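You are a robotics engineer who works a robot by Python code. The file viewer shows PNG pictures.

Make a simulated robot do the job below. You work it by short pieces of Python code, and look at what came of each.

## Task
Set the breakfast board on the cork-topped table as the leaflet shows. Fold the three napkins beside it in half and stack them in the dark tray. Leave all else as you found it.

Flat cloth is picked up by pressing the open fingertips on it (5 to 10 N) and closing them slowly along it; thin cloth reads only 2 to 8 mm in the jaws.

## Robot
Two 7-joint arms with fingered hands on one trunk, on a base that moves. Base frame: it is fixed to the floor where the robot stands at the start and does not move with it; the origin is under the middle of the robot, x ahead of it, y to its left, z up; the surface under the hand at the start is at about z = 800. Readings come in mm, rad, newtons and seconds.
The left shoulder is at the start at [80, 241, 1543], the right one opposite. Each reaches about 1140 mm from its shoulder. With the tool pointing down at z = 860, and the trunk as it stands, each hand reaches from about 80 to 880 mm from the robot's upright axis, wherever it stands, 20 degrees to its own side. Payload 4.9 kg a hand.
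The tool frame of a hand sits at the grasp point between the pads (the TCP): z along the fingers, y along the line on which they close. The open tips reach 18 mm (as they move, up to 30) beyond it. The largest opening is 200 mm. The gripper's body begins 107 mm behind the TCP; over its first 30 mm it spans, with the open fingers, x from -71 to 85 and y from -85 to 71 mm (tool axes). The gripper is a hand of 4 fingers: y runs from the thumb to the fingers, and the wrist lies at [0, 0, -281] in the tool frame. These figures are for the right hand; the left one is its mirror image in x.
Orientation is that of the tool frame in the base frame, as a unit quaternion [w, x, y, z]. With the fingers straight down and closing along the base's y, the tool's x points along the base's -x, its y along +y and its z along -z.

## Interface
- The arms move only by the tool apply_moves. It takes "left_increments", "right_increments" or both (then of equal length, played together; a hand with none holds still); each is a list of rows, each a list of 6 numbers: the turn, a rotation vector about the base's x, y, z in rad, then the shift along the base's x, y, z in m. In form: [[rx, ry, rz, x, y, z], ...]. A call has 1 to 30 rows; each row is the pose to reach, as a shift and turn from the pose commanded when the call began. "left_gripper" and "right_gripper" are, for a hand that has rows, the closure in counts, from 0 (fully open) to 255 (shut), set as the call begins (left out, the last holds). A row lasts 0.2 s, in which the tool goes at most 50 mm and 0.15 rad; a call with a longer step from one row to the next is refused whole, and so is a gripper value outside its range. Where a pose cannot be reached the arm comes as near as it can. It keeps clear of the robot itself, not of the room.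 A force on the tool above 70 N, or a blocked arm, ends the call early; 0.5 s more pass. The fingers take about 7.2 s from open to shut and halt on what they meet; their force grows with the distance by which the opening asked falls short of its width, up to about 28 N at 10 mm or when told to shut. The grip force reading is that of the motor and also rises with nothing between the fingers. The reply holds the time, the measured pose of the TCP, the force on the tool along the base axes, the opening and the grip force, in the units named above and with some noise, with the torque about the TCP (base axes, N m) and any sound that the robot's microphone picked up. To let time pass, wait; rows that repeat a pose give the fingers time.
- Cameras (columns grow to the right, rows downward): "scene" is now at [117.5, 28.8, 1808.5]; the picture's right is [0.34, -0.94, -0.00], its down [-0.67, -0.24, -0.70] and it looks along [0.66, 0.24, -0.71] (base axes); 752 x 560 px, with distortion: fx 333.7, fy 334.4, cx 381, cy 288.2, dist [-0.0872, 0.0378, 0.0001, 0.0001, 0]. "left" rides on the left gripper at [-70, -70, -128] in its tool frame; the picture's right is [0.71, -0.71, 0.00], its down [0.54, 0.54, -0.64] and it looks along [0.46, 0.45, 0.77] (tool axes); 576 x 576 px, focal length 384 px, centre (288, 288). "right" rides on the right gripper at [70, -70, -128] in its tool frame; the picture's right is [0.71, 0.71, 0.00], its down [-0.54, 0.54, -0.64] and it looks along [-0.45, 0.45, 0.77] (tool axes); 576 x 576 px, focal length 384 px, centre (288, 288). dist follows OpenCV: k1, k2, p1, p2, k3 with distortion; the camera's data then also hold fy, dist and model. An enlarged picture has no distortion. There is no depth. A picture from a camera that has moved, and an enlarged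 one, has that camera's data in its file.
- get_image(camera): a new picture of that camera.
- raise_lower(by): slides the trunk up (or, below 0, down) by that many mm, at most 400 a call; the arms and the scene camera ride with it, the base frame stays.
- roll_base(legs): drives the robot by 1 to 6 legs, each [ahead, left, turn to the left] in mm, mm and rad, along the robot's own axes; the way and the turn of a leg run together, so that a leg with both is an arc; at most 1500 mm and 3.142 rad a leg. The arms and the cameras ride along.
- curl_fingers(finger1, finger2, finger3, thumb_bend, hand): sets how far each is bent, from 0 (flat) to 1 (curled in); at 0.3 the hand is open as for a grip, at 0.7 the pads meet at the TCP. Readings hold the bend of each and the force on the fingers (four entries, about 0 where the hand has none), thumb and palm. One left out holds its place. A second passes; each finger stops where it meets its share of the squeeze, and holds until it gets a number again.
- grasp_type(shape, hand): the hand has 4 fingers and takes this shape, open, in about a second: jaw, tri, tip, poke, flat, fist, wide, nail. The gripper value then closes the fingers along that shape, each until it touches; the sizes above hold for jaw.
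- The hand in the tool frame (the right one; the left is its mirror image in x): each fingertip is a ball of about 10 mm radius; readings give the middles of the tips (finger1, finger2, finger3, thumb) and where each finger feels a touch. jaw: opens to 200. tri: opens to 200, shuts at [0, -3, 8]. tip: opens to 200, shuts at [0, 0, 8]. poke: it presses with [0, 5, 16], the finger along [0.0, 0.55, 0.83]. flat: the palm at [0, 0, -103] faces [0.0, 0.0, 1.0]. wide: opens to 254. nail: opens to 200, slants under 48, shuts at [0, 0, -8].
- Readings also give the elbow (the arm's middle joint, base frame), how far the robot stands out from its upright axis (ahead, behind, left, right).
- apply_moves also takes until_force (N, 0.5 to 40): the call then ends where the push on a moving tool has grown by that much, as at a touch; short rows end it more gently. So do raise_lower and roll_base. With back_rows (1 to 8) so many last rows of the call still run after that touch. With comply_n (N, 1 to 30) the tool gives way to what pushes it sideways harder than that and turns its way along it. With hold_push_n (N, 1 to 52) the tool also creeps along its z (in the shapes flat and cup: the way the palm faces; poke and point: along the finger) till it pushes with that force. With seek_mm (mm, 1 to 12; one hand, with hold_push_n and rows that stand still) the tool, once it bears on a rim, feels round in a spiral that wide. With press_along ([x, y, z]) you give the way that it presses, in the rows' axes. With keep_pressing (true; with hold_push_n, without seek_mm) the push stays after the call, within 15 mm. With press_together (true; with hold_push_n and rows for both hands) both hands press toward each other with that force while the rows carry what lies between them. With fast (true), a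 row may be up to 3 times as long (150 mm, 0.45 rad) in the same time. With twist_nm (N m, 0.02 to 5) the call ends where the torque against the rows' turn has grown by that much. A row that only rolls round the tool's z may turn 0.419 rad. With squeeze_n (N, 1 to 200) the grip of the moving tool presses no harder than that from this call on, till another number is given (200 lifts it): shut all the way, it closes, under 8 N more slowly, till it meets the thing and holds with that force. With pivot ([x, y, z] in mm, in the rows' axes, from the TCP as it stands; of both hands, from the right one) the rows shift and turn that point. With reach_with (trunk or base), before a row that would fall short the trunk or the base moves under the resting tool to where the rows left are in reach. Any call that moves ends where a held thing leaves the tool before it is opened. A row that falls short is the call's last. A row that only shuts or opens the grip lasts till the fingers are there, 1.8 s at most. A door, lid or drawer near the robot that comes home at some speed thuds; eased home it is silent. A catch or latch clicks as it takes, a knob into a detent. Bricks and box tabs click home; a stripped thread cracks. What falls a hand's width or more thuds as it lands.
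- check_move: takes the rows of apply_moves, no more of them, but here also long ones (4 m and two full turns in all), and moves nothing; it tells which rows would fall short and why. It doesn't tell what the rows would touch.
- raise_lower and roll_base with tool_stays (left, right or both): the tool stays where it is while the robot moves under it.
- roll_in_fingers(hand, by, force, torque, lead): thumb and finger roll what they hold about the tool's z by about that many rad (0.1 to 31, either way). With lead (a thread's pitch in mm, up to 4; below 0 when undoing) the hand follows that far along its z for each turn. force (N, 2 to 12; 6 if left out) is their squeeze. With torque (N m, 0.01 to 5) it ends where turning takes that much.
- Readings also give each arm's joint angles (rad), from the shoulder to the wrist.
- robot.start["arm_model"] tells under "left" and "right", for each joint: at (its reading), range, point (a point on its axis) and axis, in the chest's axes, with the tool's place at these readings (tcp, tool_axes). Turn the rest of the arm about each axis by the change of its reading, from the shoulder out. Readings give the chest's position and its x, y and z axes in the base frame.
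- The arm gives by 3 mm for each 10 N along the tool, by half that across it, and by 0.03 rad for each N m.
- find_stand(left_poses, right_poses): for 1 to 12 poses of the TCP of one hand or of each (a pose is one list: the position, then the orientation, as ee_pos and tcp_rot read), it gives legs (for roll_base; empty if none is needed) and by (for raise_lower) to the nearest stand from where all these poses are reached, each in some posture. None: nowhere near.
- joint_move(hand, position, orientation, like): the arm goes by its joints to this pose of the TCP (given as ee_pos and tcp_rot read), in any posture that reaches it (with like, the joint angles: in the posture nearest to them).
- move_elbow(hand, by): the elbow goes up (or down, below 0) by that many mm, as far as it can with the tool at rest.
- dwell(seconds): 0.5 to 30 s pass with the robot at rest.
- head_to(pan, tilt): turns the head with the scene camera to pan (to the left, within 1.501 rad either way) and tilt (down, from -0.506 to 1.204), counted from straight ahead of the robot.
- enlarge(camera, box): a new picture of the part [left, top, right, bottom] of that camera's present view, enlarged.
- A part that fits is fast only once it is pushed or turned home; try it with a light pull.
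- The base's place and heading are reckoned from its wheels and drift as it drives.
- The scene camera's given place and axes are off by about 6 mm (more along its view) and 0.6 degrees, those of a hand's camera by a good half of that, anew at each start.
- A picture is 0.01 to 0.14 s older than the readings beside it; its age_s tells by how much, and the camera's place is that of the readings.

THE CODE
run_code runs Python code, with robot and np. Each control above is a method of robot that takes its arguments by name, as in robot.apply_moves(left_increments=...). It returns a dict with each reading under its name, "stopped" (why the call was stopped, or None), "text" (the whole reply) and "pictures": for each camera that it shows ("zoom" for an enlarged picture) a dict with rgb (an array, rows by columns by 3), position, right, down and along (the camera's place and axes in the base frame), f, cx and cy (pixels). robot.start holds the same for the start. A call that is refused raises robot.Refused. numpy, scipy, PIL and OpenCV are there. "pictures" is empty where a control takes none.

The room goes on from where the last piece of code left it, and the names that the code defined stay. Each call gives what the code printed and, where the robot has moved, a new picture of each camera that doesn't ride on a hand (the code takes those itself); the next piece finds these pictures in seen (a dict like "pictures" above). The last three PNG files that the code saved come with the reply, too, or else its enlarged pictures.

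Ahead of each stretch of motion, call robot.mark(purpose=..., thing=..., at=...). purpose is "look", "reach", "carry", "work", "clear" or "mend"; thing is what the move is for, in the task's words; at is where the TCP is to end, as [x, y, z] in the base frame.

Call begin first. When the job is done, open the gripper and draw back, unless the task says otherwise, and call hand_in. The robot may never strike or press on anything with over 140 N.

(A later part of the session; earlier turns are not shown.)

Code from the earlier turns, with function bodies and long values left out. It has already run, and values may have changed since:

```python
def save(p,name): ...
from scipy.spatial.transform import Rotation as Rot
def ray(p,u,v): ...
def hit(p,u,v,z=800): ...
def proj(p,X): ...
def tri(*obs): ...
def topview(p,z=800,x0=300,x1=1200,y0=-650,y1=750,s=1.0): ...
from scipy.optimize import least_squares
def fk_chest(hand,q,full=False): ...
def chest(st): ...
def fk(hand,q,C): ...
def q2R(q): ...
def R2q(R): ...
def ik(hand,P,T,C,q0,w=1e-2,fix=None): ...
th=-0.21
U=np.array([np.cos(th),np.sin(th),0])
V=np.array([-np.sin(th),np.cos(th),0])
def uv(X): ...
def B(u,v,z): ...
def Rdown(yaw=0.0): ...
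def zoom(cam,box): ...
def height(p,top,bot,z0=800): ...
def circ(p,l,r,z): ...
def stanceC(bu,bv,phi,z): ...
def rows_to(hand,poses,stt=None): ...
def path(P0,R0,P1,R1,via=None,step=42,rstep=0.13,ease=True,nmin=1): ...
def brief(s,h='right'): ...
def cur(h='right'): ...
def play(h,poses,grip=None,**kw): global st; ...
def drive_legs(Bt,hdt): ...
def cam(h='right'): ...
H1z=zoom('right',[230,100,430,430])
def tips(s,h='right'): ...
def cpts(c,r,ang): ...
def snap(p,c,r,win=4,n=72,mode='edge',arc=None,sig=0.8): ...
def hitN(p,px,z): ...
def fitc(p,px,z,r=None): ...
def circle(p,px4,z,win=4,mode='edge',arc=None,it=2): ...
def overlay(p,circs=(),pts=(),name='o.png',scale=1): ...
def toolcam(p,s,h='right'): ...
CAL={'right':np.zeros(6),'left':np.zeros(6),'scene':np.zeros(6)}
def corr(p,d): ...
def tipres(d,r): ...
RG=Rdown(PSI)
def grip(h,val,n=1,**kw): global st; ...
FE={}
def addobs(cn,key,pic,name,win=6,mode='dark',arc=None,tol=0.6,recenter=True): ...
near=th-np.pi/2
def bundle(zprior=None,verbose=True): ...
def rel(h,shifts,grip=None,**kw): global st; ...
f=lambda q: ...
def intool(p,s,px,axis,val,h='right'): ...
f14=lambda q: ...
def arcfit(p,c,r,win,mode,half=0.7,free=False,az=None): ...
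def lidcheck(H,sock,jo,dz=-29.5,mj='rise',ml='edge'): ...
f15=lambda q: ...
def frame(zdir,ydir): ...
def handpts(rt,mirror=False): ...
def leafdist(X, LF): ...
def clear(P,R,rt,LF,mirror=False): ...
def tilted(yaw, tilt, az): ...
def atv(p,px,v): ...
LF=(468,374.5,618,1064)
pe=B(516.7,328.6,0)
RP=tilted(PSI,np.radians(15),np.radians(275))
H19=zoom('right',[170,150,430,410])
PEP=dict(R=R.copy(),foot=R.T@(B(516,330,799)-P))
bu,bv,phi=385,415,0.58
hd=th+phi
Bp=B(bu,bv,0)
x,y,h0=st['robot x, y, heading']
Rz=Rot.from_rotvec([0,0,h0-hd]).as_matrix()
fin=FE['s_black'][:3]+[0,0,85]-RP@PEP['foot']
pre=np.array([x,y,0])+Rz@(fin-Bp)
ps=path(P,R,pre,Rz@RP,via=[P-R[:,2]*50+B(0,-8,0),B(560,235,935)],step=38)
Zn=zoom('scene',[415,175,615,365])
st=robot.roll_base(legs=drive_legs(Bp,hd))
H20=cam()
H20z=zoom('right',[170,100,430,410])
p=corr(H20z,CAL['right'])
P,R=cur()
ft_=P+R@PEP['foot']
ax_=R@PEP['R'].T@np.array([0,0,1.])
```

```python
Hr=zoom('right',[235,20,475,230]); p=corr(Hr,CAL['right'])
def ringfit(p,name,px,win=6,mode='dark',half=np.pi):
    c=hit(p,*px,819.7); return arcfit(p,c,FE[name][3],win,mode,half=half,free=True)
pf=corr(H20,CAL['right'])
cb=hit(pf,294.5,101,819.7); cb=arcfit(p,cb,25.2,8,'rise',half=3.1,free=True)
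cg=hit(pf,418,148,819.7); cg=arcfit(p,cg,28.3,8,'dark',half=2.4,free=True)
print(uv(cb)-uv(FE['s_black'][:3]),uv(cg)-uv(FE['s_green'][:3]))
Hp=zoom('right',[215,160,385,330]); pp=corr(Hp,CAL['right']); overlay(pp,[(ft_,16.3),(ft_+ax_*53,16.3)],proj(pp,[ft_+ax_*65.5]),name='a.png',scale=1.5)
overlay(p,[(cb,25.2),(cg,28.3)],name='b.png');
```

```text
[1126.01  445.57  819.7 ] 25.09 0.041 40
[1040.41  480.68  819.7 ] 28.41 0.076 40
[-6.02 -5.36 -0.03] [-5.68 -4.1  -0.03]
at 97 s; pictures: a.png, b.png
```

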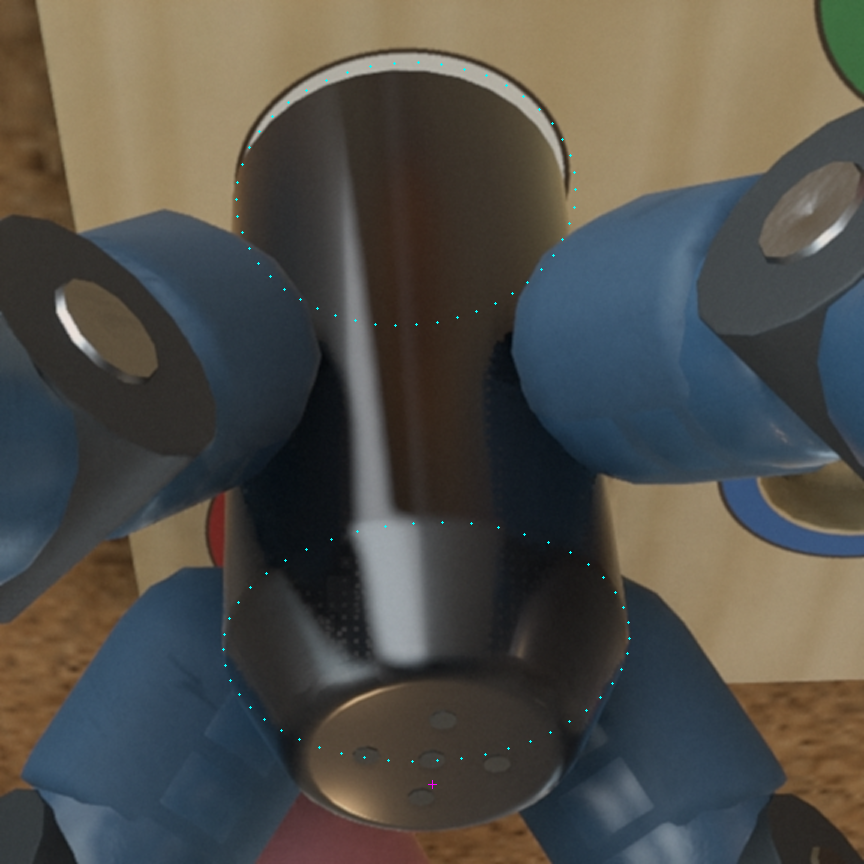

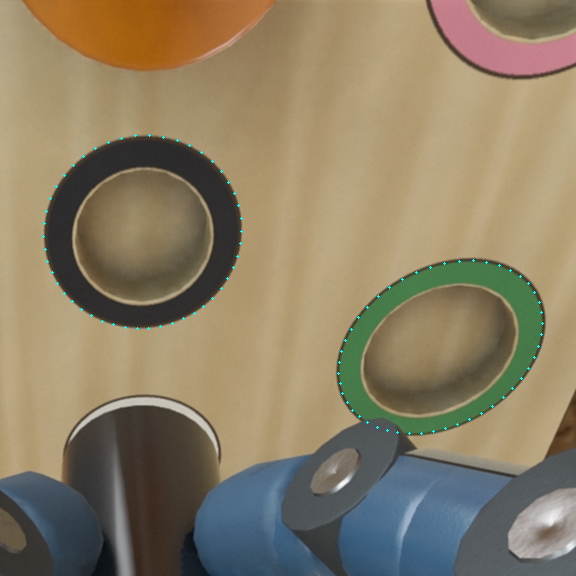

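```python
def cylfeat(p,foot,ax,r=16.25,hs=53,ht=65.5):
    ax=ax/np.linalg.norm(ax); e1=np.cross(ax,[0,1,0]);e1/=np.linalg.norm(e1);e2=np.cross(ax,e1); a=np.linspace(0,2*np.pi,720)
    ring=lambda c,rr:proj(p,c+rr*(np.outer(np.cos(a),e1)+np.outer(np.sin(a),e2)))
    F=ring(foot,r);S=ring(foot+ax*hs,r);T=proj(p,foot+ax*ht)[0]
    return np.array([T[0],T[1],proj(p,foot)[0,0],F[:,1].min(),S[:,1].min(),S[:,0].min(),S[:,0].max()])
obs19=(np.array([434,537,414.5,73,379,300,563])+.5)/1.5-.5
obsN=(np.array([431,759,403,70,519,222,630])+.5)/1.5-.5
p19=corr(H19,CAL['right'])
s=least_squares(lambda a:np.r_[cylfeat(p19,np.r_[a[0],a[1],799+a[5]],np.array([0,0,1.]),a[2],a[3],a[4])-obs19,a[5]*2],[*B(516,330,0)[:2],16.25,53,65.5,0],diff_step=1e-3,x_scale=1.0); a19=s.x; print(uv(np.r_[a19[:2],799]),a19[2:],s.fun)
def camframe(p): return p['position'],np.stack([p['right'],p['down'],p['along']],1)
o,M=camframe(p19); gcam=M.T@(np.r_[a19[:2],799+a19[5]+41]-o)
o,M=camframe(pp); gnow=o+M@gcam
def pose(a):
    ax=np.array([a[3],a[4],1.]);ax/=np.linalg.norm(ax); return gnow+a[:3]-ax*41,ax
s=least_squares(lambda a:np.r_[(cylfeat(pp,*pose(a),*a19[2:5])-obsN)/1.2,a[:3]/0.6],np.zeros(5)+1e-3,x_scale=[1,1,1,.02,.02],diff_step=None,method='lm')
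foot,ax=pose(s.x); print(s.x,s.fun,'foot',uv(foot),'axis uv',np.degrees([ax@U,ax@V]))
```

```text
[515.65 329.72 799.  ] [16.08 53.76 64.63  0.  ] [-0.06  0.    1.55 -0.07  0.06 -0.61 -0.62  0.  ]
[ 0.32 -0.15 -0.12 -0.   -0.03] [ 0.25  1.8   0.15 -0.24 -1.48  1.26 -1.5   0.53 -0.25 -0.19] foot [1128.88  448.52  903.51] axis uv [ 0.08 -1.72]
at 97 s; pictures: none, as the robot has not moved
```

```python
P,R=cur(); rv=np.cross(ax,[0,0,1.]); Rc=Rot.from_rotvec(rv).as_matrix()
t=np.r_[cb[:2],827]-Rc@(foot-P)
play('right',path(P,R,t,Rc@R,via=[t+[0,0,45]],step=28))
Hq=zoom('right',[215,160,385,330]); save(Hq,'a.png')
Hq2=zoom('right',[230,110,370,250]); p=corr(Hq2,CAL['right']); o,M=camframe(pp); fcam=M.T@(foot-o); o,M=camframe(p); fnow=o+M@fcam
c_=arcfit(p,cb,25.1,10,'rise',half=1.0); print('foot',uv(fnow))
overlay(p,[(c_,25.1),(c_,17.2),(fnow,16.1)],name='b.png',scale=1.5);
```

```text
t 98.2 stop None | pos [1194.6  197.8  879.1] uv [1127.12  442.48  879.1 ] F [0.4, -0.1, -1.2] w 27.0 g 7.5 | elbow [ 947.36   74.12 1370.  ] q [1.14, 1.211, -2.091, 1.504, 1.346, -0.867, -1.309] chest z 1546.2
Traceback (most recent call last):
  File "code63", line 7, in <module>
    c_=arcfit(p,cb,25.1,10,'rise',half=1.0); print('foot',uv(fnow))
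  File "code43", line 5, in arcfit
    e=snap(p,c,r,w,mode=mode,arc=(az-half,az+half),n=40); c,rr,res=fitc(p,e,c[2],None if free else r)
                                                                   ~~~~^^^^^^^^^^^^^^^^^^^^^^^^^^^^^^
  File "code21", line 31, in fitc
    X=hitN(p,px,z)[:,:2]; c0=X.mean(0); r0=np.linalg.norm(X-c0,axis=1).mean()
      ~~~~^^^^^^^^
  File "code21", line 28, in hitN
    D=((px[:,0:1]-p['cx'])/p['f'])*p['right']+((px[:,1:2]-p['cy'])/p.get('fy',p['f']))*p['down']+p['along']
        ~~^^^^^^^
IndexError: too many indices for array: array is 1-dimensional, but 2 were indexed
at 98 s; pictures: scene, a.png
```

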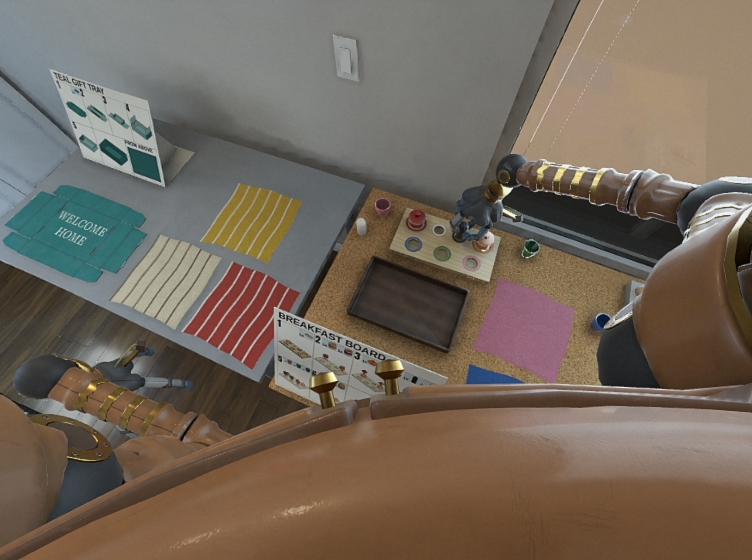

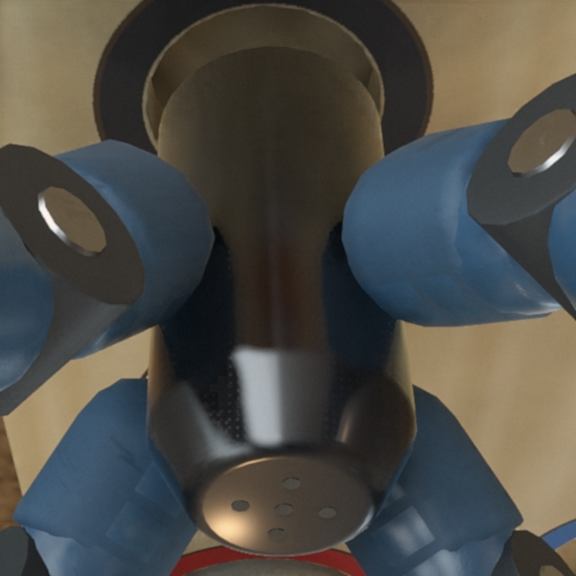

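```python
pq=corr(Hq,CAL['right']); c0=fitc(pq,[(93,100),(434,95),(110,38),(415,30),(100,135),(428,130)],819.7)
print(uv(c0[0]),c0[1])
c_=arcfit(p,c0[0],25.1,5,'rise',half=1.7,free=True); print('foot',uv(fnow))
overlay(p,[(c_,25.1),(c_,17.2),(fnow,16.1)],name='b.png',scale=1.5);
```

```text
[1125.65  446.17  819.7 ] 25.28141925866036
[1125.77  445.99  819.7 ] 25.25 0.019 40
foot [1125.21  445.55  827.29]
at 98 s; pictures: b.png
```

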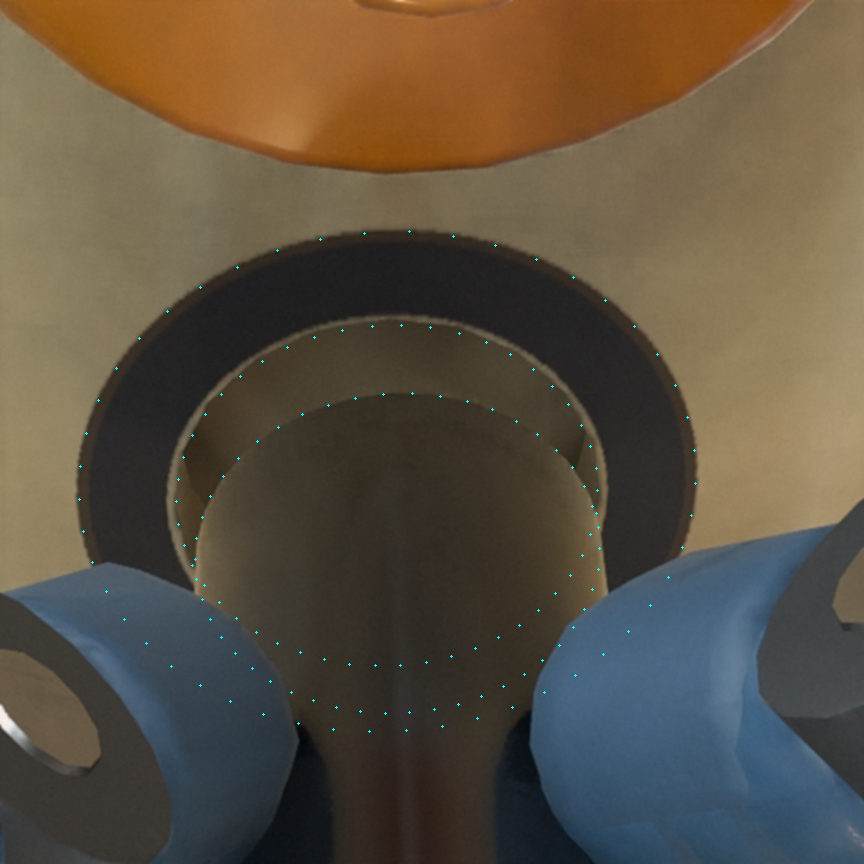

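```python
dx,dy,_=c_-fnow; z0=cur()[0][2]
rel('right',[[dx,dy,-k] for k in (3,6,9,12,14,16,18,20,22,24)],until_force=5)
print('foot z',fnow[2]-(z0-cur()[0][2]))
save(zoom('right',[200,130,400,330]),'a.png')
```

```text
t 100.5 stop stopped in row 9 (right hand): the force on the tool changed by as much as was asked; the commanded pose now lies on the row's line, as far along as the tool got | pos [1195.   198.5  862.4] uv [1127.37  443.25  862.4 ] F [-0.9, 1.8, 1.3] w 26.6 g 6.9 | elbow [ 944.93   80.75 1358.  ] q [1.129, 1.183, -2.094, 1.464, 1.339, -0.855, -1.326] chest z 1546.1
foot z 810.5940582052261
at 100 s; pictures: scene, a.png
```

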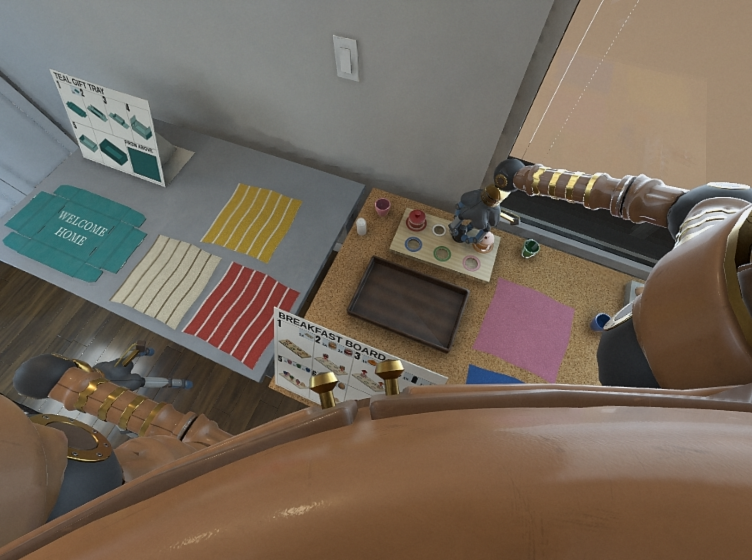

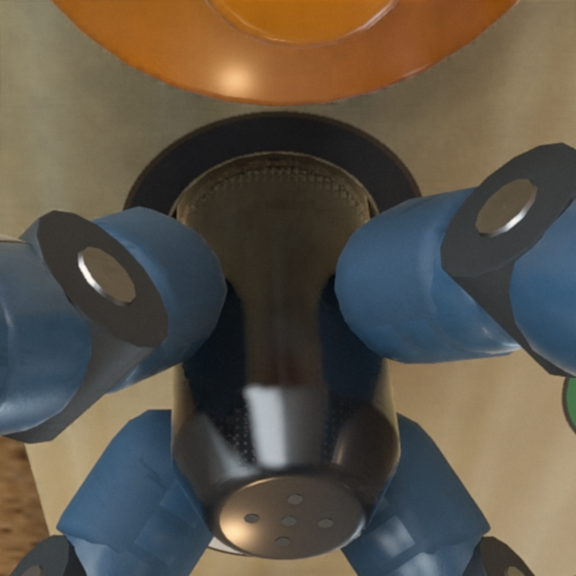

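```python
SH=(c_-FE['s_black'][:3])*[1,1,0]   # drift of the base frame since the rings were measured
robot.mark(purpose='clear',thing='black shaker',at=(cur()[0]+[0,0,70]).tolist())
grip('right',195)
sa=B(1038,771.4,0)+SH; hv=sa+[0,0,912]
robot.mark(purpose='reach',thing='white shaker',at=[sa[0],sa[1],853])
P,R=cur(); ps=path(P,R,hv,RG,via=[P+[0,0,95],sa+[0,0,950]],step=40)
print(np.array([uv(q[0]) for q in ps]).round().tolist())
t=robot.check_move(right_increments=rows_to('right',ps+[(sa+[0,0,853],RG)]))['text']; print(t)
if t.startswith('every'):
    play('right',ps)
    H21=zoom('right',[200,90,400,310]); p=corr(H21,CAL['right']); overlay(p,[(sa+[0,0,799],16.1),(sa+[0,0,852.8],16.1)],proj(p,[sa+[0,0,863.6]]),name='a.png',scale=1.5)
```

```text
t 101.6 stop None | pos [1195.   198.2  861.8] uv [1127.43  442.96  861.8 ] F [-0.5, 1.5, -0.2] w 45.9 g 0.1 | elbow [ 944.93   80.75 1358.  ] q [1.129, 1.182, -2.094, 1.464, 1.339, -0.855, -1.328] chest z 1546.1
[[34.0, -0.2, 8.2], [-0.2, 33.0, 8.4], [-33.0, -0.3, 8.1], [0.2, -33.4, 7.5]] [0.1, 0.0, 0.0, 0.1, 0.0, 0.0]
[[1127.0, 443.0, 875.0], [1127.0, 444.0, 902.0], [1122.0, 460.0, 934.0], [1112.0, 494.0, 947.0], [1102.0, 531.0, 952.0], [1091.0, 567.0, 953.0], [1080.0, 603.0, 953.0], [1069.0, 640.0, 952.0], [1058.0, 676.0, 951.0], [1048.0, 712.0, 948.0], [1037.0, 748.0, 942.0], [1032.0, 766.0, 925.0], [1032.0, 766.0, 912.0]]
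every row is in reach
right fingertips at the last pose, as now bent (base frame): [[1140.0, 516.0, 845.0], [1151.0, 563.0, 845.0], [1197.0, 553.0, 845.0], [1187.0, 507.0, 846.0]]
t 105.3 stop None | pos [1168.8  534.8  912.3] uv [1031.64  766.7   912.3 ] F [-1.2, -1.6, 1.9] w 45.5 g 0.1 | elbow [ 974.53  392.78 1374.  ] q [0.353, 1.203, -1.895, 1.194, 1.318, -1.148, -0.82] chest z 1546.5
at 105 s; pictures: scene, a.png
```

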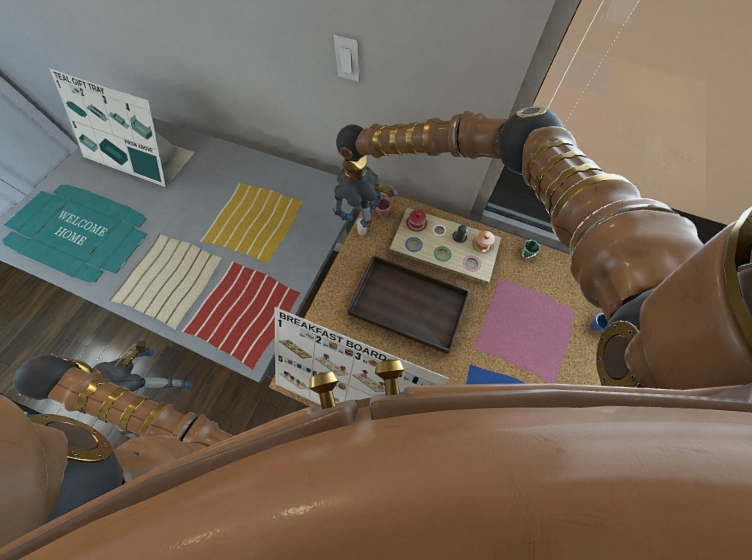

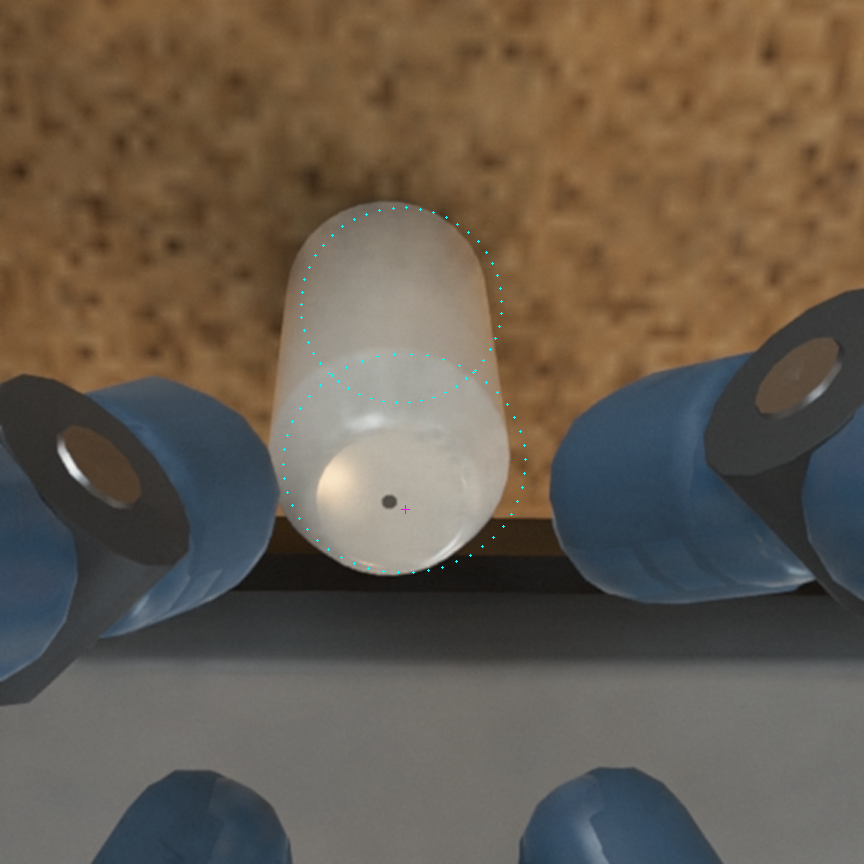

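```python
cs_=hit(p,*f15((389,502)),863.6); print(uv(cs_), uv(hit(p,*f15((388,201)),799))+[0,16.1,0])
g=np.r_[cs_[:2],852]
play('right',path(*cur(),g,RG,via=[g+[0,0,45]],step=22))
grip('right',255,squeeze_n=8); print(st.get('right_touch'))
assert 24<st['right_gripper_width']<34
H22=zoom('right',[215,160,385,330]); p22=corr(H22,CAL['right']); save(H22,'b.png')
P,R=cur(); zp=P[2]; sw=FE['s_white'][:3]+SH; t=np.r_[sw[:2],zp+28]
robot.mark(purpose='carry',thing='white shaker',at=[t[0],t[1],zp+11])
ps=path(P,R,t,RG,via=[P+[0,0,112],np.r_[t[:2],975]],step=36)
print(np.array([uv(q[0]) for q in ps]).round().tolist())
```

```text
[1033.72  765.48  863.6 ] [1033.71  765.49  799.  ]
t 106.8 stop None | pos [1170.6  533.5  852. ] uv [1033.67  765.8   852.  ] F [-0.2, -1.2, 0.2] w 45.5 g 0.0 | elbow [ 951.15  411.31 1340.  ] q [0.295, 1.124, -1.904, 1.037, 1.314, -1.075, -0.894] chest z 1545.5
t 108.2 stop None | pos [1170.7  533.2  852.1] uv [1033.83  765.53  852.1 ] F [-0.7, -2.0, 0.0] w 23.3 g 5.8 | elbow [ 951.15  411.31 1340.  ] q [0.295, 1.124, -1.906, 1.038, 1.312, -1.075, -0.892] chest z 1545.4
[[23.3, -0.1, 8.6], [-0.4, 23.7, 8.3], [-21.6, 0.1, 7.7], [0.2, -22.1, 8.8]] [6.5, 7.8, 4.4, 0.1, 8.2, 0.0]
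[[17.2, -0.3, 8.9], [0.3, 16.1, 9.0], [-15.3, 0.3, 7.2], [0.2, -14.5, 8.8]]
Traceback (most recent call last):
  File "code67", line 6, in <module>
    assert 24<st['right_gripper_width']<34
           ^^^^^^^^^^^^^^^^^^^^^^^^^^^^^^^
AssertionError
at 108 s; pictures: scene
```

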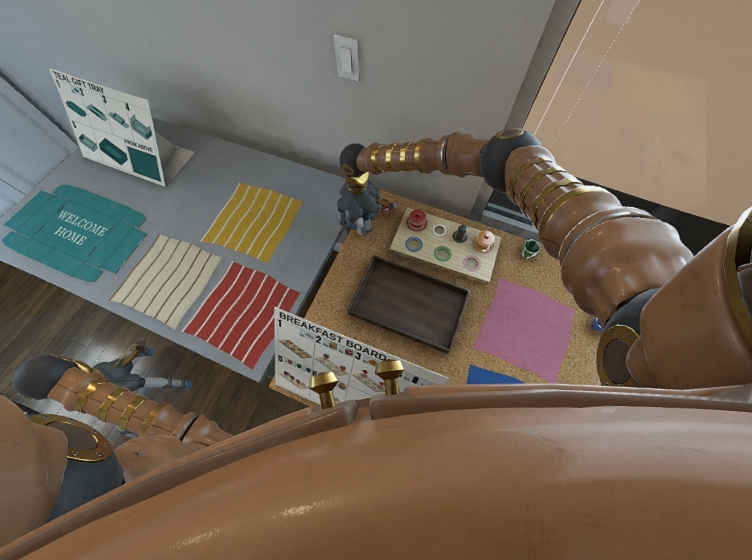

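```python
H22=zoom('right',[215,160,385,330]); p22=corr(H22,CAL['right']); save(H22,'b.png')
P,R=cur(); zp=P[2]; sw=FE['s_white'][:3]+SH; t=np.r_[sw[:2],zp+29]
robot.mark(purpose='carry',thing='white shaker',at=[t[0],t[1],zp+11])
ps=path(P,R,t,RG,via=[P+[0,0,115],np.r_[t[:2],980]],step=36)
print(np.array([uv(q[0]) for q in ps]).round().tolist())
play('right',ps)
H23=zoom('right',[205,130,395,340]); p=corr(H23,CAL['right']); P,R=cur()
c_=arcfit(p,sw,25.0,14,'dark',half=1.0)
overlay(p,[(c_,25.0),(c_,17.2),(P+[0,0,799-zp],16.1)],proj(p,[P+[0,0,863.6-zp]]),name='a.png',scale=1.5);
```

```text
[[1034.0, 766.0, 864.0], [1034.0, 766.0, 888.0], [1035.0, 761.0, 922.0], [1042.0, 743.0, 949.0], [1053.0, 713.0, 963.0], [1064.0, 682.0, 970.0], [1076.0, 650.0, 973.0], [1088.0, 617.0, 974.0], [1100.0, 585.0, 973.0], [1111.0, 553.0, 968.0], [1121.0, 527.0, 950.0], [1124.0, 518.0, 917.0], [1124.0, 518.0, 893.0], [1124.0, 518.0, 881.0]]
t 112.2 stop None | pos [1208.1  272.7  881.1] uv [1124.71  518.55  881.1 ] F [-1.1, 0.8, -1.6] w 22.2 g 8.1 | elbow [ 989.88  186.45 1378.  ] q [0.85, 1.227, -2.059, 1.41, 1.264, -1.056, -1.051] chest z 1546.1
Traceback (most recent call last):
  File "code68", line 9, in <module>
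    c_=arcfit(p,sw,25.0,14,'dark',half=1.0)
  File "code43", line 5, in arcfit
    e=snap(p,c,r,w,mode=mode,arc=(az-half,az+half),n=40); c,rr,res=fitc(p,e,c[2],None if free else r)
                                                                   ~~~~^^^^^^^^^^^^^^^^^^^^^^^^^^^^^^
  File "code21", line 31, in fitc
    X=hitN(p,px,z)[:,:2]; c0=X.mean(0); r0=np.linalg.norm(X-c0,axis=1).mean()
      ~~~~^^^^^^^^
  File "code21", line 28, in hitN
    D=((px[:,0:1]-p['cx'])/p['f'])*p['right']+((px[:,1:2]-p['cy'])/p.get('fy',p['f']))*p['down']+p['along']
        ~~^^^^^^^
IndexError: too many indices for array: array is 1-dimensional, but 2 were indexed
at 112 s; pictures: scene, b.png
```

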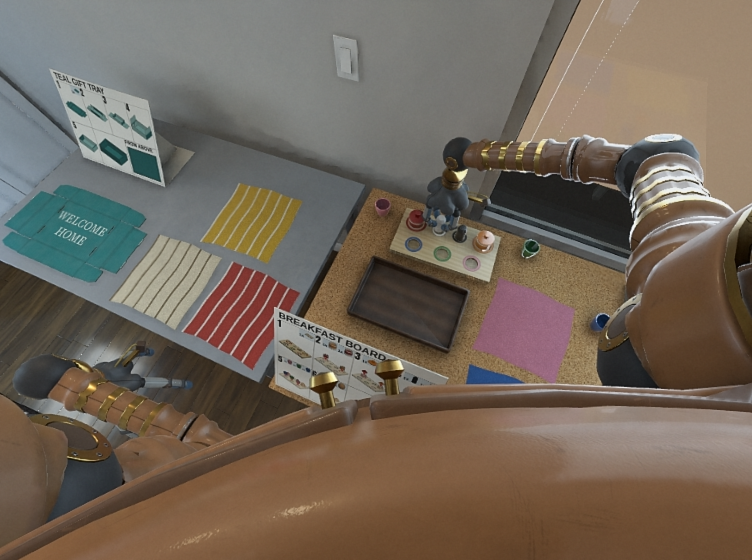

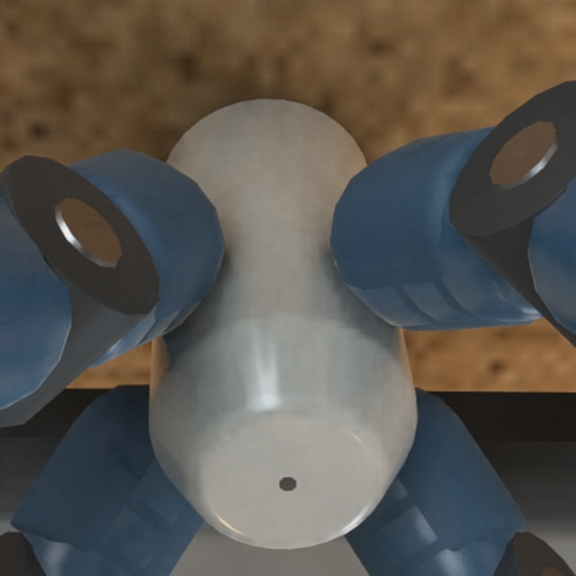

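```python
overlay(p,[(sw,25.0),(P+[0,0,799-zp],16.1)],proj(p,[P+[0,0,863.6-zp]]),name='a.png',scale=1.5); print(uv(sw))
save(zoom('right',[215,160,385,330]),'b.png')
```

```text
[1124.15  518.08  819.73]
at 112 s; pictures: a.png, b.png
```

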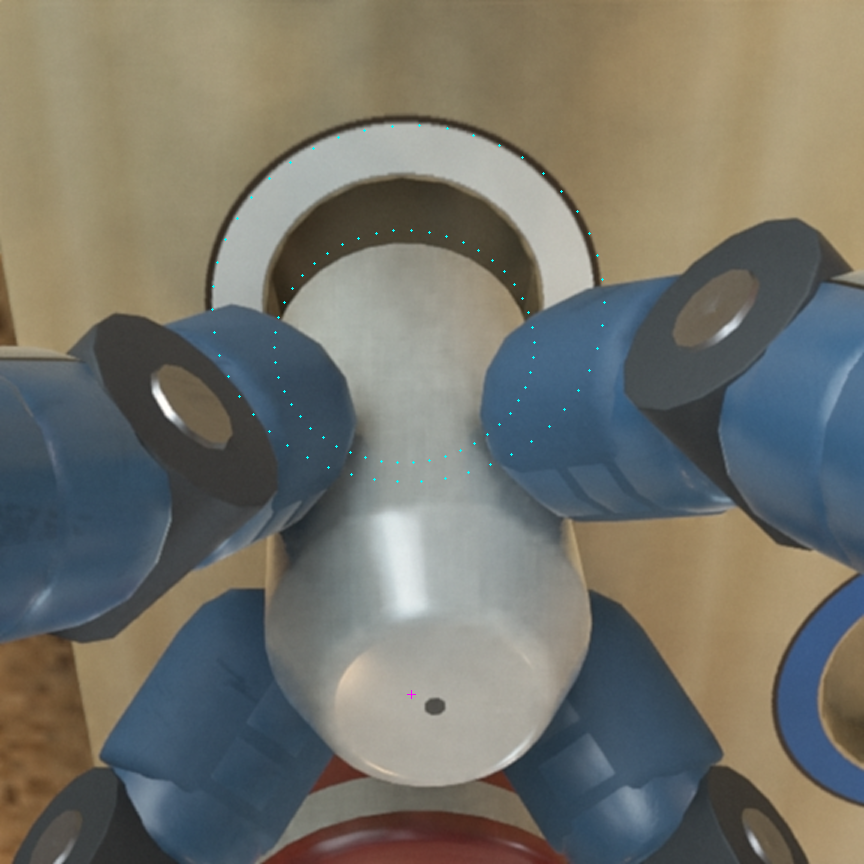

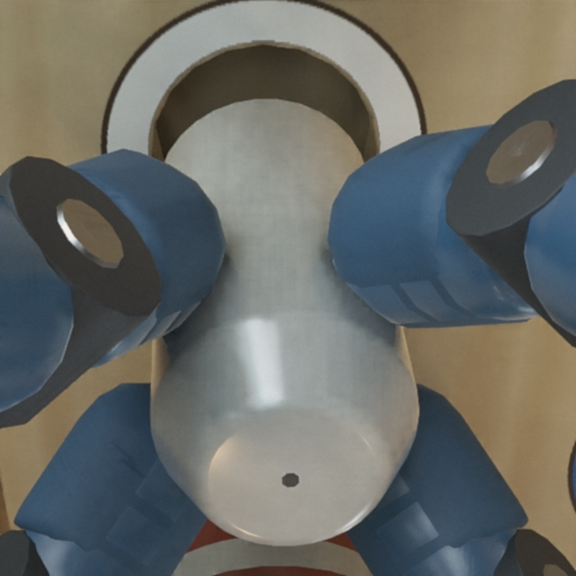

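```python
def arcfit(p,c,r,win,mode,half=0.7,free=False,az=None):
    az=near if az is None else az
    for w in (win,max(4,win/2)):
        e=snap(p,c,r,w,mode=mode,arc=(az-half,az+half),n=40)
        if len(e)<6: print('no edge'); return c
        c,rr,res=fitc(p,e,c[2],None if free else r)
    print(uv(c),round(rr,2),round(res,3),len(e)); return c
c0=fitc(p,[f15(q) for q in [(208,290),(404,118),(598,280),(270,171),(540,165)]],819.7,25.1)[0]
c_=arcfit(p,c0,25.1,6,'dark',half=1.3,free=True)
zf=P[2]+799-zp
f0=hit(p,*f15((408,243)),zf)+B(0,16.1,0); f0=arcfit(p,f0,16.1,6,'fall',half=1.0)
top=hit(p,*f15((435,706)),zf+64.6); print('top',uv(top)); ax=(top-f0)/np.linalg.norm(top-f0)
Rc=Rot.from_rotvec(np.cross(ax,[0,0,1.])).as_matrix(); P,R=cur()
t=np.r_[c_[:2],zf]-Rc@(f0-P); print(uv(t)-uv(P))
ps=[(P+(t-P)*0.6-[0,0,1.5],Rot.from_rotvec(np.cross(ax,[0,0,1.])*0.6).as_matrix()@R)]+[(t-[0,0,k],Rc@R) for k in (3,6,9,12,15,17,19,21,23,25)]
play('right',ps,until_force=5); print('foot z',zf-(P[2]-cur()[0][2]))
save(zoom('right',[205,130,395,340]),'a.png')
```

```text
[1124.78  517.    819.7 ] 24.72 0.013 40
[1123.72  489.08  828.  ] 16.1 0.428 11
top [1122.48  520.01  892.6 ]
[2.06 3.   7.43]
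Traceback (most recent call last):
  File "code70", line 17, in <module>
    play('right',ps,until_force=5); print('foot z',zf-(P[2]-cur()[0][2]))
    ~~~~^^^^^^^^^^^^^^^^^^^^^^^^^^
  File "code18", line 10, in play
    st=robot.apply_moves(**a,**kw); brief(st,h); return st
Refused: row 1 steps farther than a row can; nothing moved
at 112 s; pictures: scene
```

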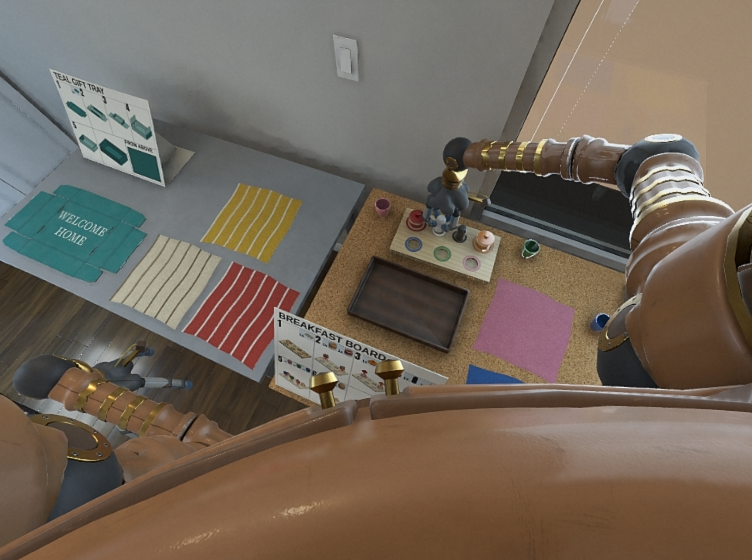

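```python
def fitc(p,px,z,r=None,c0=None):
    X=hitN(p,px,z)[:,:2]
    if c0 is None:
        A=np.c_[2*X,np.ones(len(X))]; c0=np.linalg.lstsq(A,(X**2).sum(1),rcond=None)[0][:2]
    c0=np.array(c0[:2]); r0=np.linalg.norm(X-c0,axis=1).mean()
    s=least_squares(lambda a:np.linalg.norm(X-a[:2],axis=1)-(a[2] if r is None else r),[*c0,r0],loss='cauchy',f_scale=0.3)
    return np.array([s.x[0],s.x[1],z]),(s.x[2] if r is None else r),float(np.median(abs(s.fun)))
def arcfit(p,c,r,win,mode,half=0.7,free=False,az=None):
    az=near if az is None else az
    for w in (win,max(4,win/2)):
        e=snap(p,c,r,w,mode=mode,arc=(az-half,az+half),n=40)
        if len(e)<6: print('no edge'); return c
        c,rr,res=fitc(p,e,c[2],None if free else r,c0=c)
    print(uv(c),round(rr,2),round(res,3),len(e)); return c
f0=hit(p,*f15((408,243)),zf)+B(0,16.1,0); print(uv(f0)); f0=arcfit(p,f0,16.1,6,'fall',half=1.0)
c_=arcfit(p,c0,25.1,6,'dark',half=1.3)
ax=(top-f0)/np.linalg.norm(top-f0); print(np.degrees(uv(ax)[:2]))
overlay(p,[(c_,25.1),(f0,16.1)],name='a.png',scale=1.5);
```

```text
[1124.25  520.19  828.  ]
[1124.83  520.2   828.  ] 16.1 0.038 40
[1124.76  517.46  819.7 ] 25.1 0.086 40
[-2.08 -0.17]
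at 112 s; pictures: a.png
```

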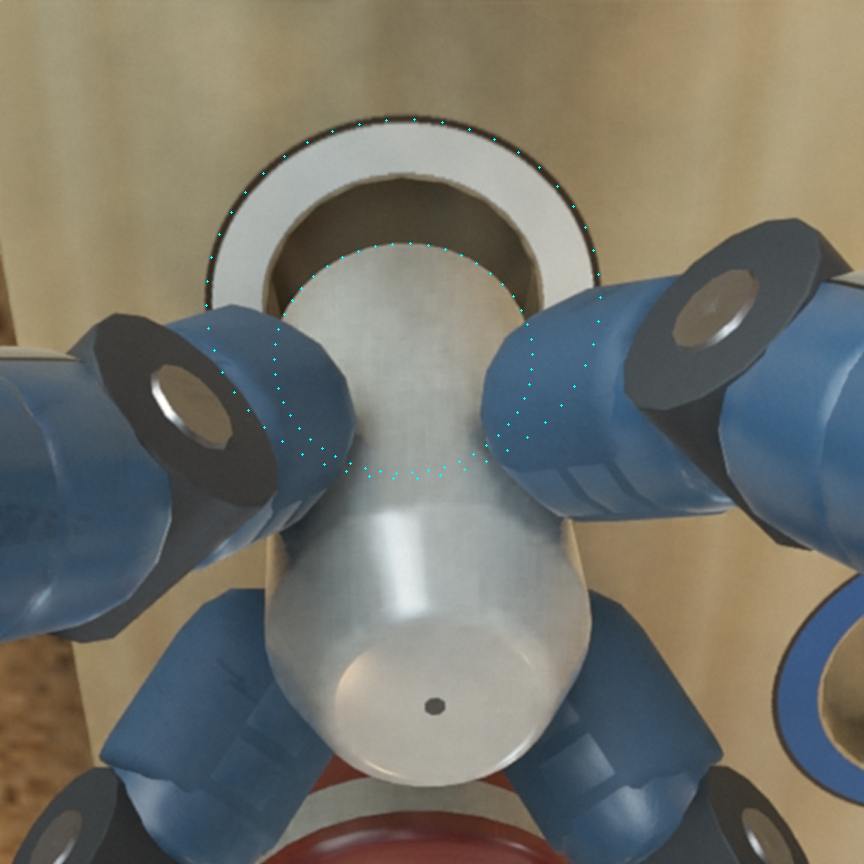

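```python
Rc=Rot.from_rotvec(np.cross(ax,[0,0,1.])).as_matrix(); P,R=cur()
t=np.r_[c_[:2],zf]+B(0,-0.1,0)-Rc@(f0-P); print(uv(t)-uv(P)); assert np.linalg.norm(t-P)<6
ps=[(P+(t-P)*0.6-[0,0,1.5],Rot.from_rotvec(np.cross(ax,[0,0,1.])*0.6).as_matrix()@R)]+[(t-[0,0,k],Rc@R) for k in (3,6,9,12,15,17,19,21,23,25)]
play('right',ps,until_force=5); print('foot z',zf-(P[2]-cur()[0][2]))
save(zoom('right',[205,130,395,340]),'a.png')
```

```text
[ 1.86 -2.68 -0.03]
t 114.7 stop stopped in row 10 (right hand): the force on the tool changed by as much as was asked; the commanded pose now lies on the row's line, as far along as the tool got | pos [1209.4  270.5  863.9] uv [1126.44  516.67  863.9 ] F [0.2, -0.3, 1.6] w 21.5 g 8.2 | elbow [ 985.28  193.65 1364.  ] q [0.838, 1.194, -2.047, 1.337, 1.3, -1.056, -1.121] chest z 1546.1
foot z 810.7999999999998
at 115 s; pictures: scene, a.png
```

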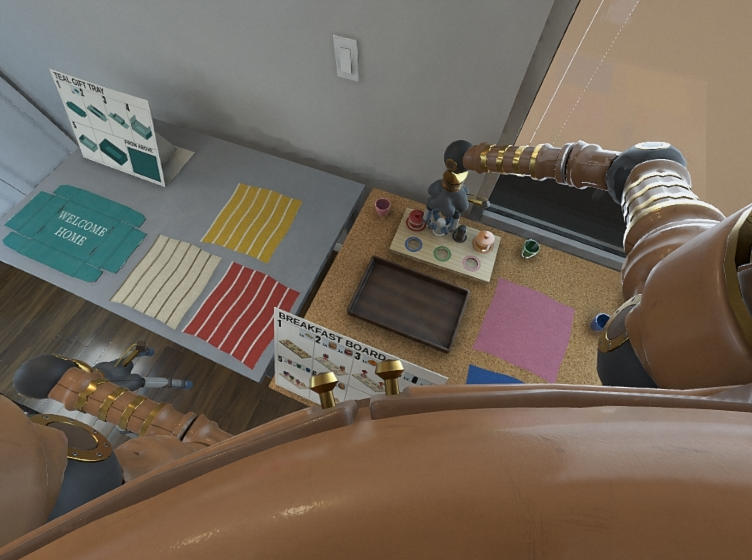

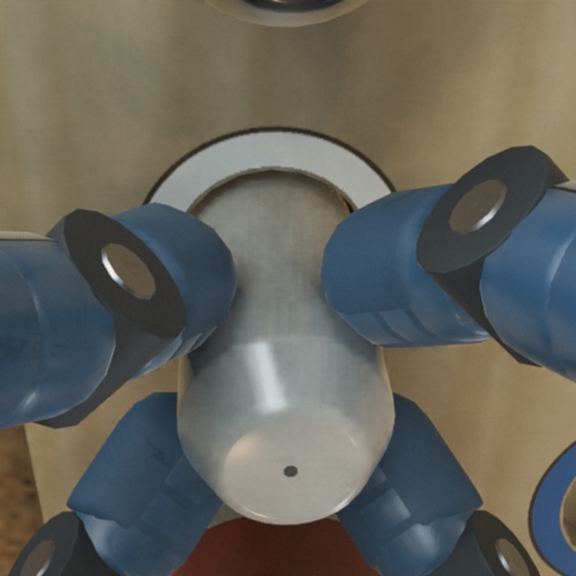

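```python
robot.mark(purpose='clear',thing='white shaker',at=(cur()[0]+[0,0,70]).tolist())
grip('right',200)
pk=B(1141,733.5,0)+SH; hv=pk+[0,0,903]
robot.mark(purpose='reach',thing='pink egg cup',at=[pk[0],pk[1],841])
P,R=cur(); ps=path(P,R,hv,RG,via=[P+[0,0,90],pk+[0,0,950]],step=34)
print(np.array([uv(q[0]) for q in ps]).round().tolist())
t=robot.check_move(right_increments=rows_to('right',ps+[(pk+[0,0,841],RG)]))['text']; print(t)
if t.startswith('every'):
    play('right',ps,grip=160)
    H24=zoom('right',[190,90,410,310]); p=corr(H24,CAL['right']); overlay(p,[(pk+[0,0,799],20),(pk+[0,0,846],26.5)],name='a.png',scale=1.5)
```

```text
t 115.8 stop None | pos [1209.3  270.6  863.5] uv [1126.32  516.75  863.5 ] F [0.2, 0.1, 0.3] w 42.9 g 0.0 | elbow [ 984.3   193.44 1364.  ] q [0.838, 1.192, -2.047, 1.337, 1.3, -1.054, -1.121] chest z 1546.1
[[32.3, 0.2, 8.1], [0.2, 31.9, 8.3], [-30.4, 0.8, 7.5], [-0.7, -32.2, 8.2]] [0.0, 0.0, 0.0, 0.0, 0.0, 0.0]
[[1126.0, 517.0, 874.0], [1126.0, 517.0, 895.0], [1127.0, 523.0, 925.0], [1127.0, 546.0, 943.0], [1129.0, 576.0, 950.0], [1130.0, 606.0, 952.0], [1131.0, 636.0, 951.0], [1132.0, 666.0, 950.0], [1133.0, 696.0, 946.0], [1135.0, 724.0, 934.0], [1135.0, 729.0, 914.0], [1135.0, 729.0, 903.0]]
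every row is in reach
right fingertips at the last pose, as now bent (base frame): [[1235.0, 457.0, 833.0], [1244.0, 502.0, 833.0], [1287.0, 492.0, 833.0], [1279.0, 448.0, 833.0]]
t 119.2 stop None | pos [1261.5  475.   903.4] uv [1134.77  727.54  903.4 ] F [-0.7, 1.0, 1.4] w 73.6 g 0.0 | elbow [ 973.2   389.43 1370.  ] q [0.363, 1.189, -1.852, 0.935, 1.407, -1.131, -1.122] chest z 1547.2
at 119 s; pictures: scene, a.png
```

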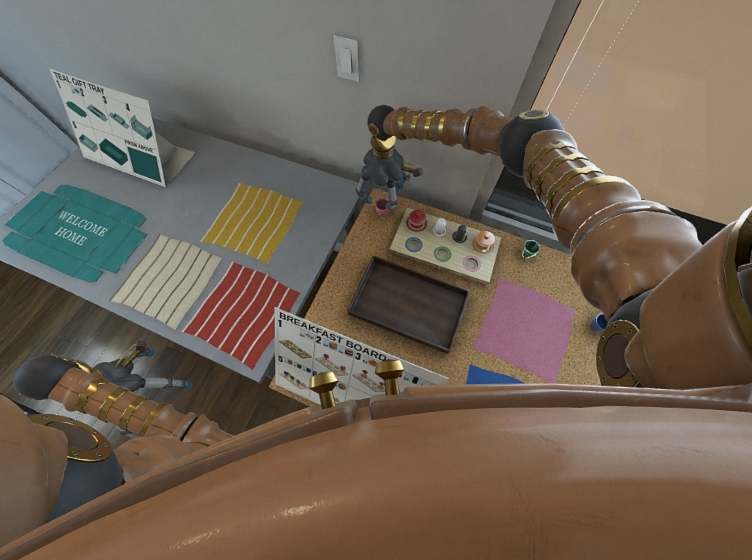

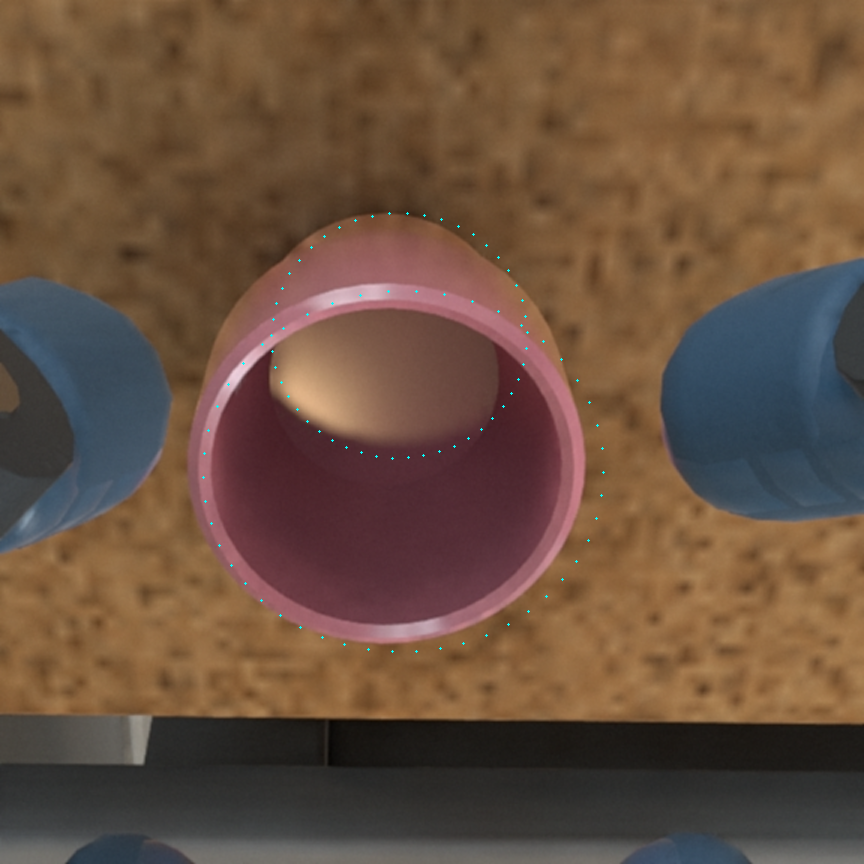

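```python
cf=arcfit(p,hit(p,*f15((388,212)),799)+B(0,19.4,0),19.4,5,'edge',half=0.8)
ci0,ri0,_=fitc(p,[f15(q) for q in [(212,467),(562,467),(388,308),(388,624)]],845); e=snap(p,ci0,ri0,5,mode='rise')
for z in (841,843,845,847): c,r,res=fitc(p,e,z); print(z,uv(c),round(r,2),round(res,3))
pg=corr(H1z,CAL['right']); print('green rim from H1',[ (z,circ(pg,f((221,815)),f((366,815)),z)) for z in (843,845,847)])
```

```text
[1137.2   727.97  799.  ] 19.4 0.052 40
841 [1136.98  729.97  841.  ] 23.73 0.033
843 [1136.99  728.91  843.  ] 23.48 0.033
845 [1137.    727.84  845.  ] 23.22 0.033
847 [1137.01  726.78  847.  ] 22.96 0.032
green rim from H1 [(843, (array([1173.28,  217.19,  843.  ]), np.float64(51.7))), (845, (array([1173.09,  214.38,  845.  ]), np.float64(51.2))), (847, (array([1172.89,  211.56,  847.  ]), np.float64(50.8)))]
at 119 s; pictures: none, as the robot has not moved
```

```python
def cupfind(p,guess,win=14):
    c=np.r_[guess[:2],844.8]
    for w in (win,5):
        e=snap(p,c,23.25,w,mode='rise'); c,r,res=fitc(p,e,844.8,c0=c)
    print('cup',uv(c),round(r,2),round(res,3),len(e)); return c,r,res
def cup_pick_and_hover(c,name,sock,via_z=950):
    global zp,p,c_,f0,HC
    g=np.r_[c[:2],843]
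    play('right',path(*cur(),g,RG,via=[g+[0,0,40]],step=22))
    grip('right',255,squeeze_n=10); T=np.array(st['right_touch'],float); print(T)
    assert T.shape==(4,3) and 21<np.hypot(T[:,0],T[:,1]).mean()<29
    P,R=cur(); zp=P[2]; sw=FE[sock][:3]+SH; t=np.r_[sw[:2],zp+29]
    robot.mark(purpose='carry',thing=name,at=[t[0],t[1],zp+11])
    ps=path(P,R,t,RG,via=[np.r_[P[:2],via_z],np.r_[t[:2],via_z]],step=42)
    print(np.array([uv(q[0]) for q in ps]).round().tolist())
    play('right',ps)
    cup_measure(sock)
def cup_measure(sock):
    global p,c_,f0,rim,HC
    HC=zoom('right',[180,130,420,370]); p=corr(HC,CAL['right']); P,R=cur(); sw=FE[sock][:3]+SH
    c_=arcfit(p,sw,28.2,16,'dark',half=0.9)
    zr=P[2]+844.8-zp; rim=P*[1,1,0]+[0,0,zr]
    for w in (16,5):
        e=snap(p,rim,23.25,w,mode='rise'); rim,r,res=fitc(p,e,zr,c0=rim)
    print('rim',uv(rim),round(r,2),round(res,3))
    f0=arcfit(p,rim-[0,0,45.8],19.4,7,'edge',half=0.6)
    overlay(p,[(c_,28.2),(rim,23.25),(f0,19.4)],name='a.png',scale=1.5)
c,r,res=cupfind(p,cf); assert res<0.1
cup_pick_and_hover(c,'pink egg cup','s_pink',via_z=960)
```

```text
cup [1137.    727.95  844.8 ] 23.25 0.034 72
t 120.6 stop None | pos [1264.1  475.   842.5] uv [1137.31  728.08  842.5 ] F [-0.2, 0.2, 0.6] w 73.6 g 0.1 | elbow [ 941.81  421.59 1332.  ] q [0.265, 1.091, -1.806, 0.707, 1.403, -1.065, -1.232] chest z 1547.2
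t 122.5 stop None | pos [1264.3  474.8  842.7] uv [1137.55  727.92  842.7 ] F [0.5, 0.3, 0.5] w 44.8 g 10.5 | elbow [ 941.81  421.59 1333.  ] q [0.265, 1.093, -1.806, 0.709, 1.401, -1.063, -1.229] chest z 1547.1
[[33.8, 1.1, 7.8], [0.4, 33.2, 8.7], [-31.9, -0.3, 7.6], [0.2, -33.1, 7.2]] [8.8, 10.3, 7.6, 0.0, 10.8, 0.1]
[[ 26.9   0.1   7.2]
 [ -1.3  25.4   8.4]
 [-24.5   0.1   7.7]
 [  0.8 -26.3   8.5]]
[[1138.0, 728.0, 857.0], [1137.0, 727.0, 886.0], [1134.0, 716.0, 925.0], [1125.0, 683.0, 946.0], [1115.0, 644.0, 955.0], [1104.0, 605.0, 959.0], [1093.0, 565.0, 960.0], [1082.0, 525.0, 960.0], [1071.0, 485.0, 958.0], [1060.0, 446.0, 954.0], [1050.0, 408.0, 944.0], [1043.0, 382.0, 915.0], [1042.0, 380.0, 886.0], [1042.0, 380.0, 872.0]]
t 126.4 stop None | pos [1097.4  154.6  871.3] uv [1041.06  379.97  871.3 ] F [0.1, 0.0, -0.2] w 44.8 g 10.2 | elbow [ 945.1    51.14 1392.  ] q [1.18, 1.276, -2.248, 1.754, 1.086, -0.998, -0.955] chest z 1546.4
[1042.04  378.84  819.73] 28.2 0.036 40
rim [1040.19  379.82  873.4 ] 23.31 0.09
[1040.07  380.63  827.6 ] 19.4 0.021 40
at 126 s; pictures: scene, a.png
```

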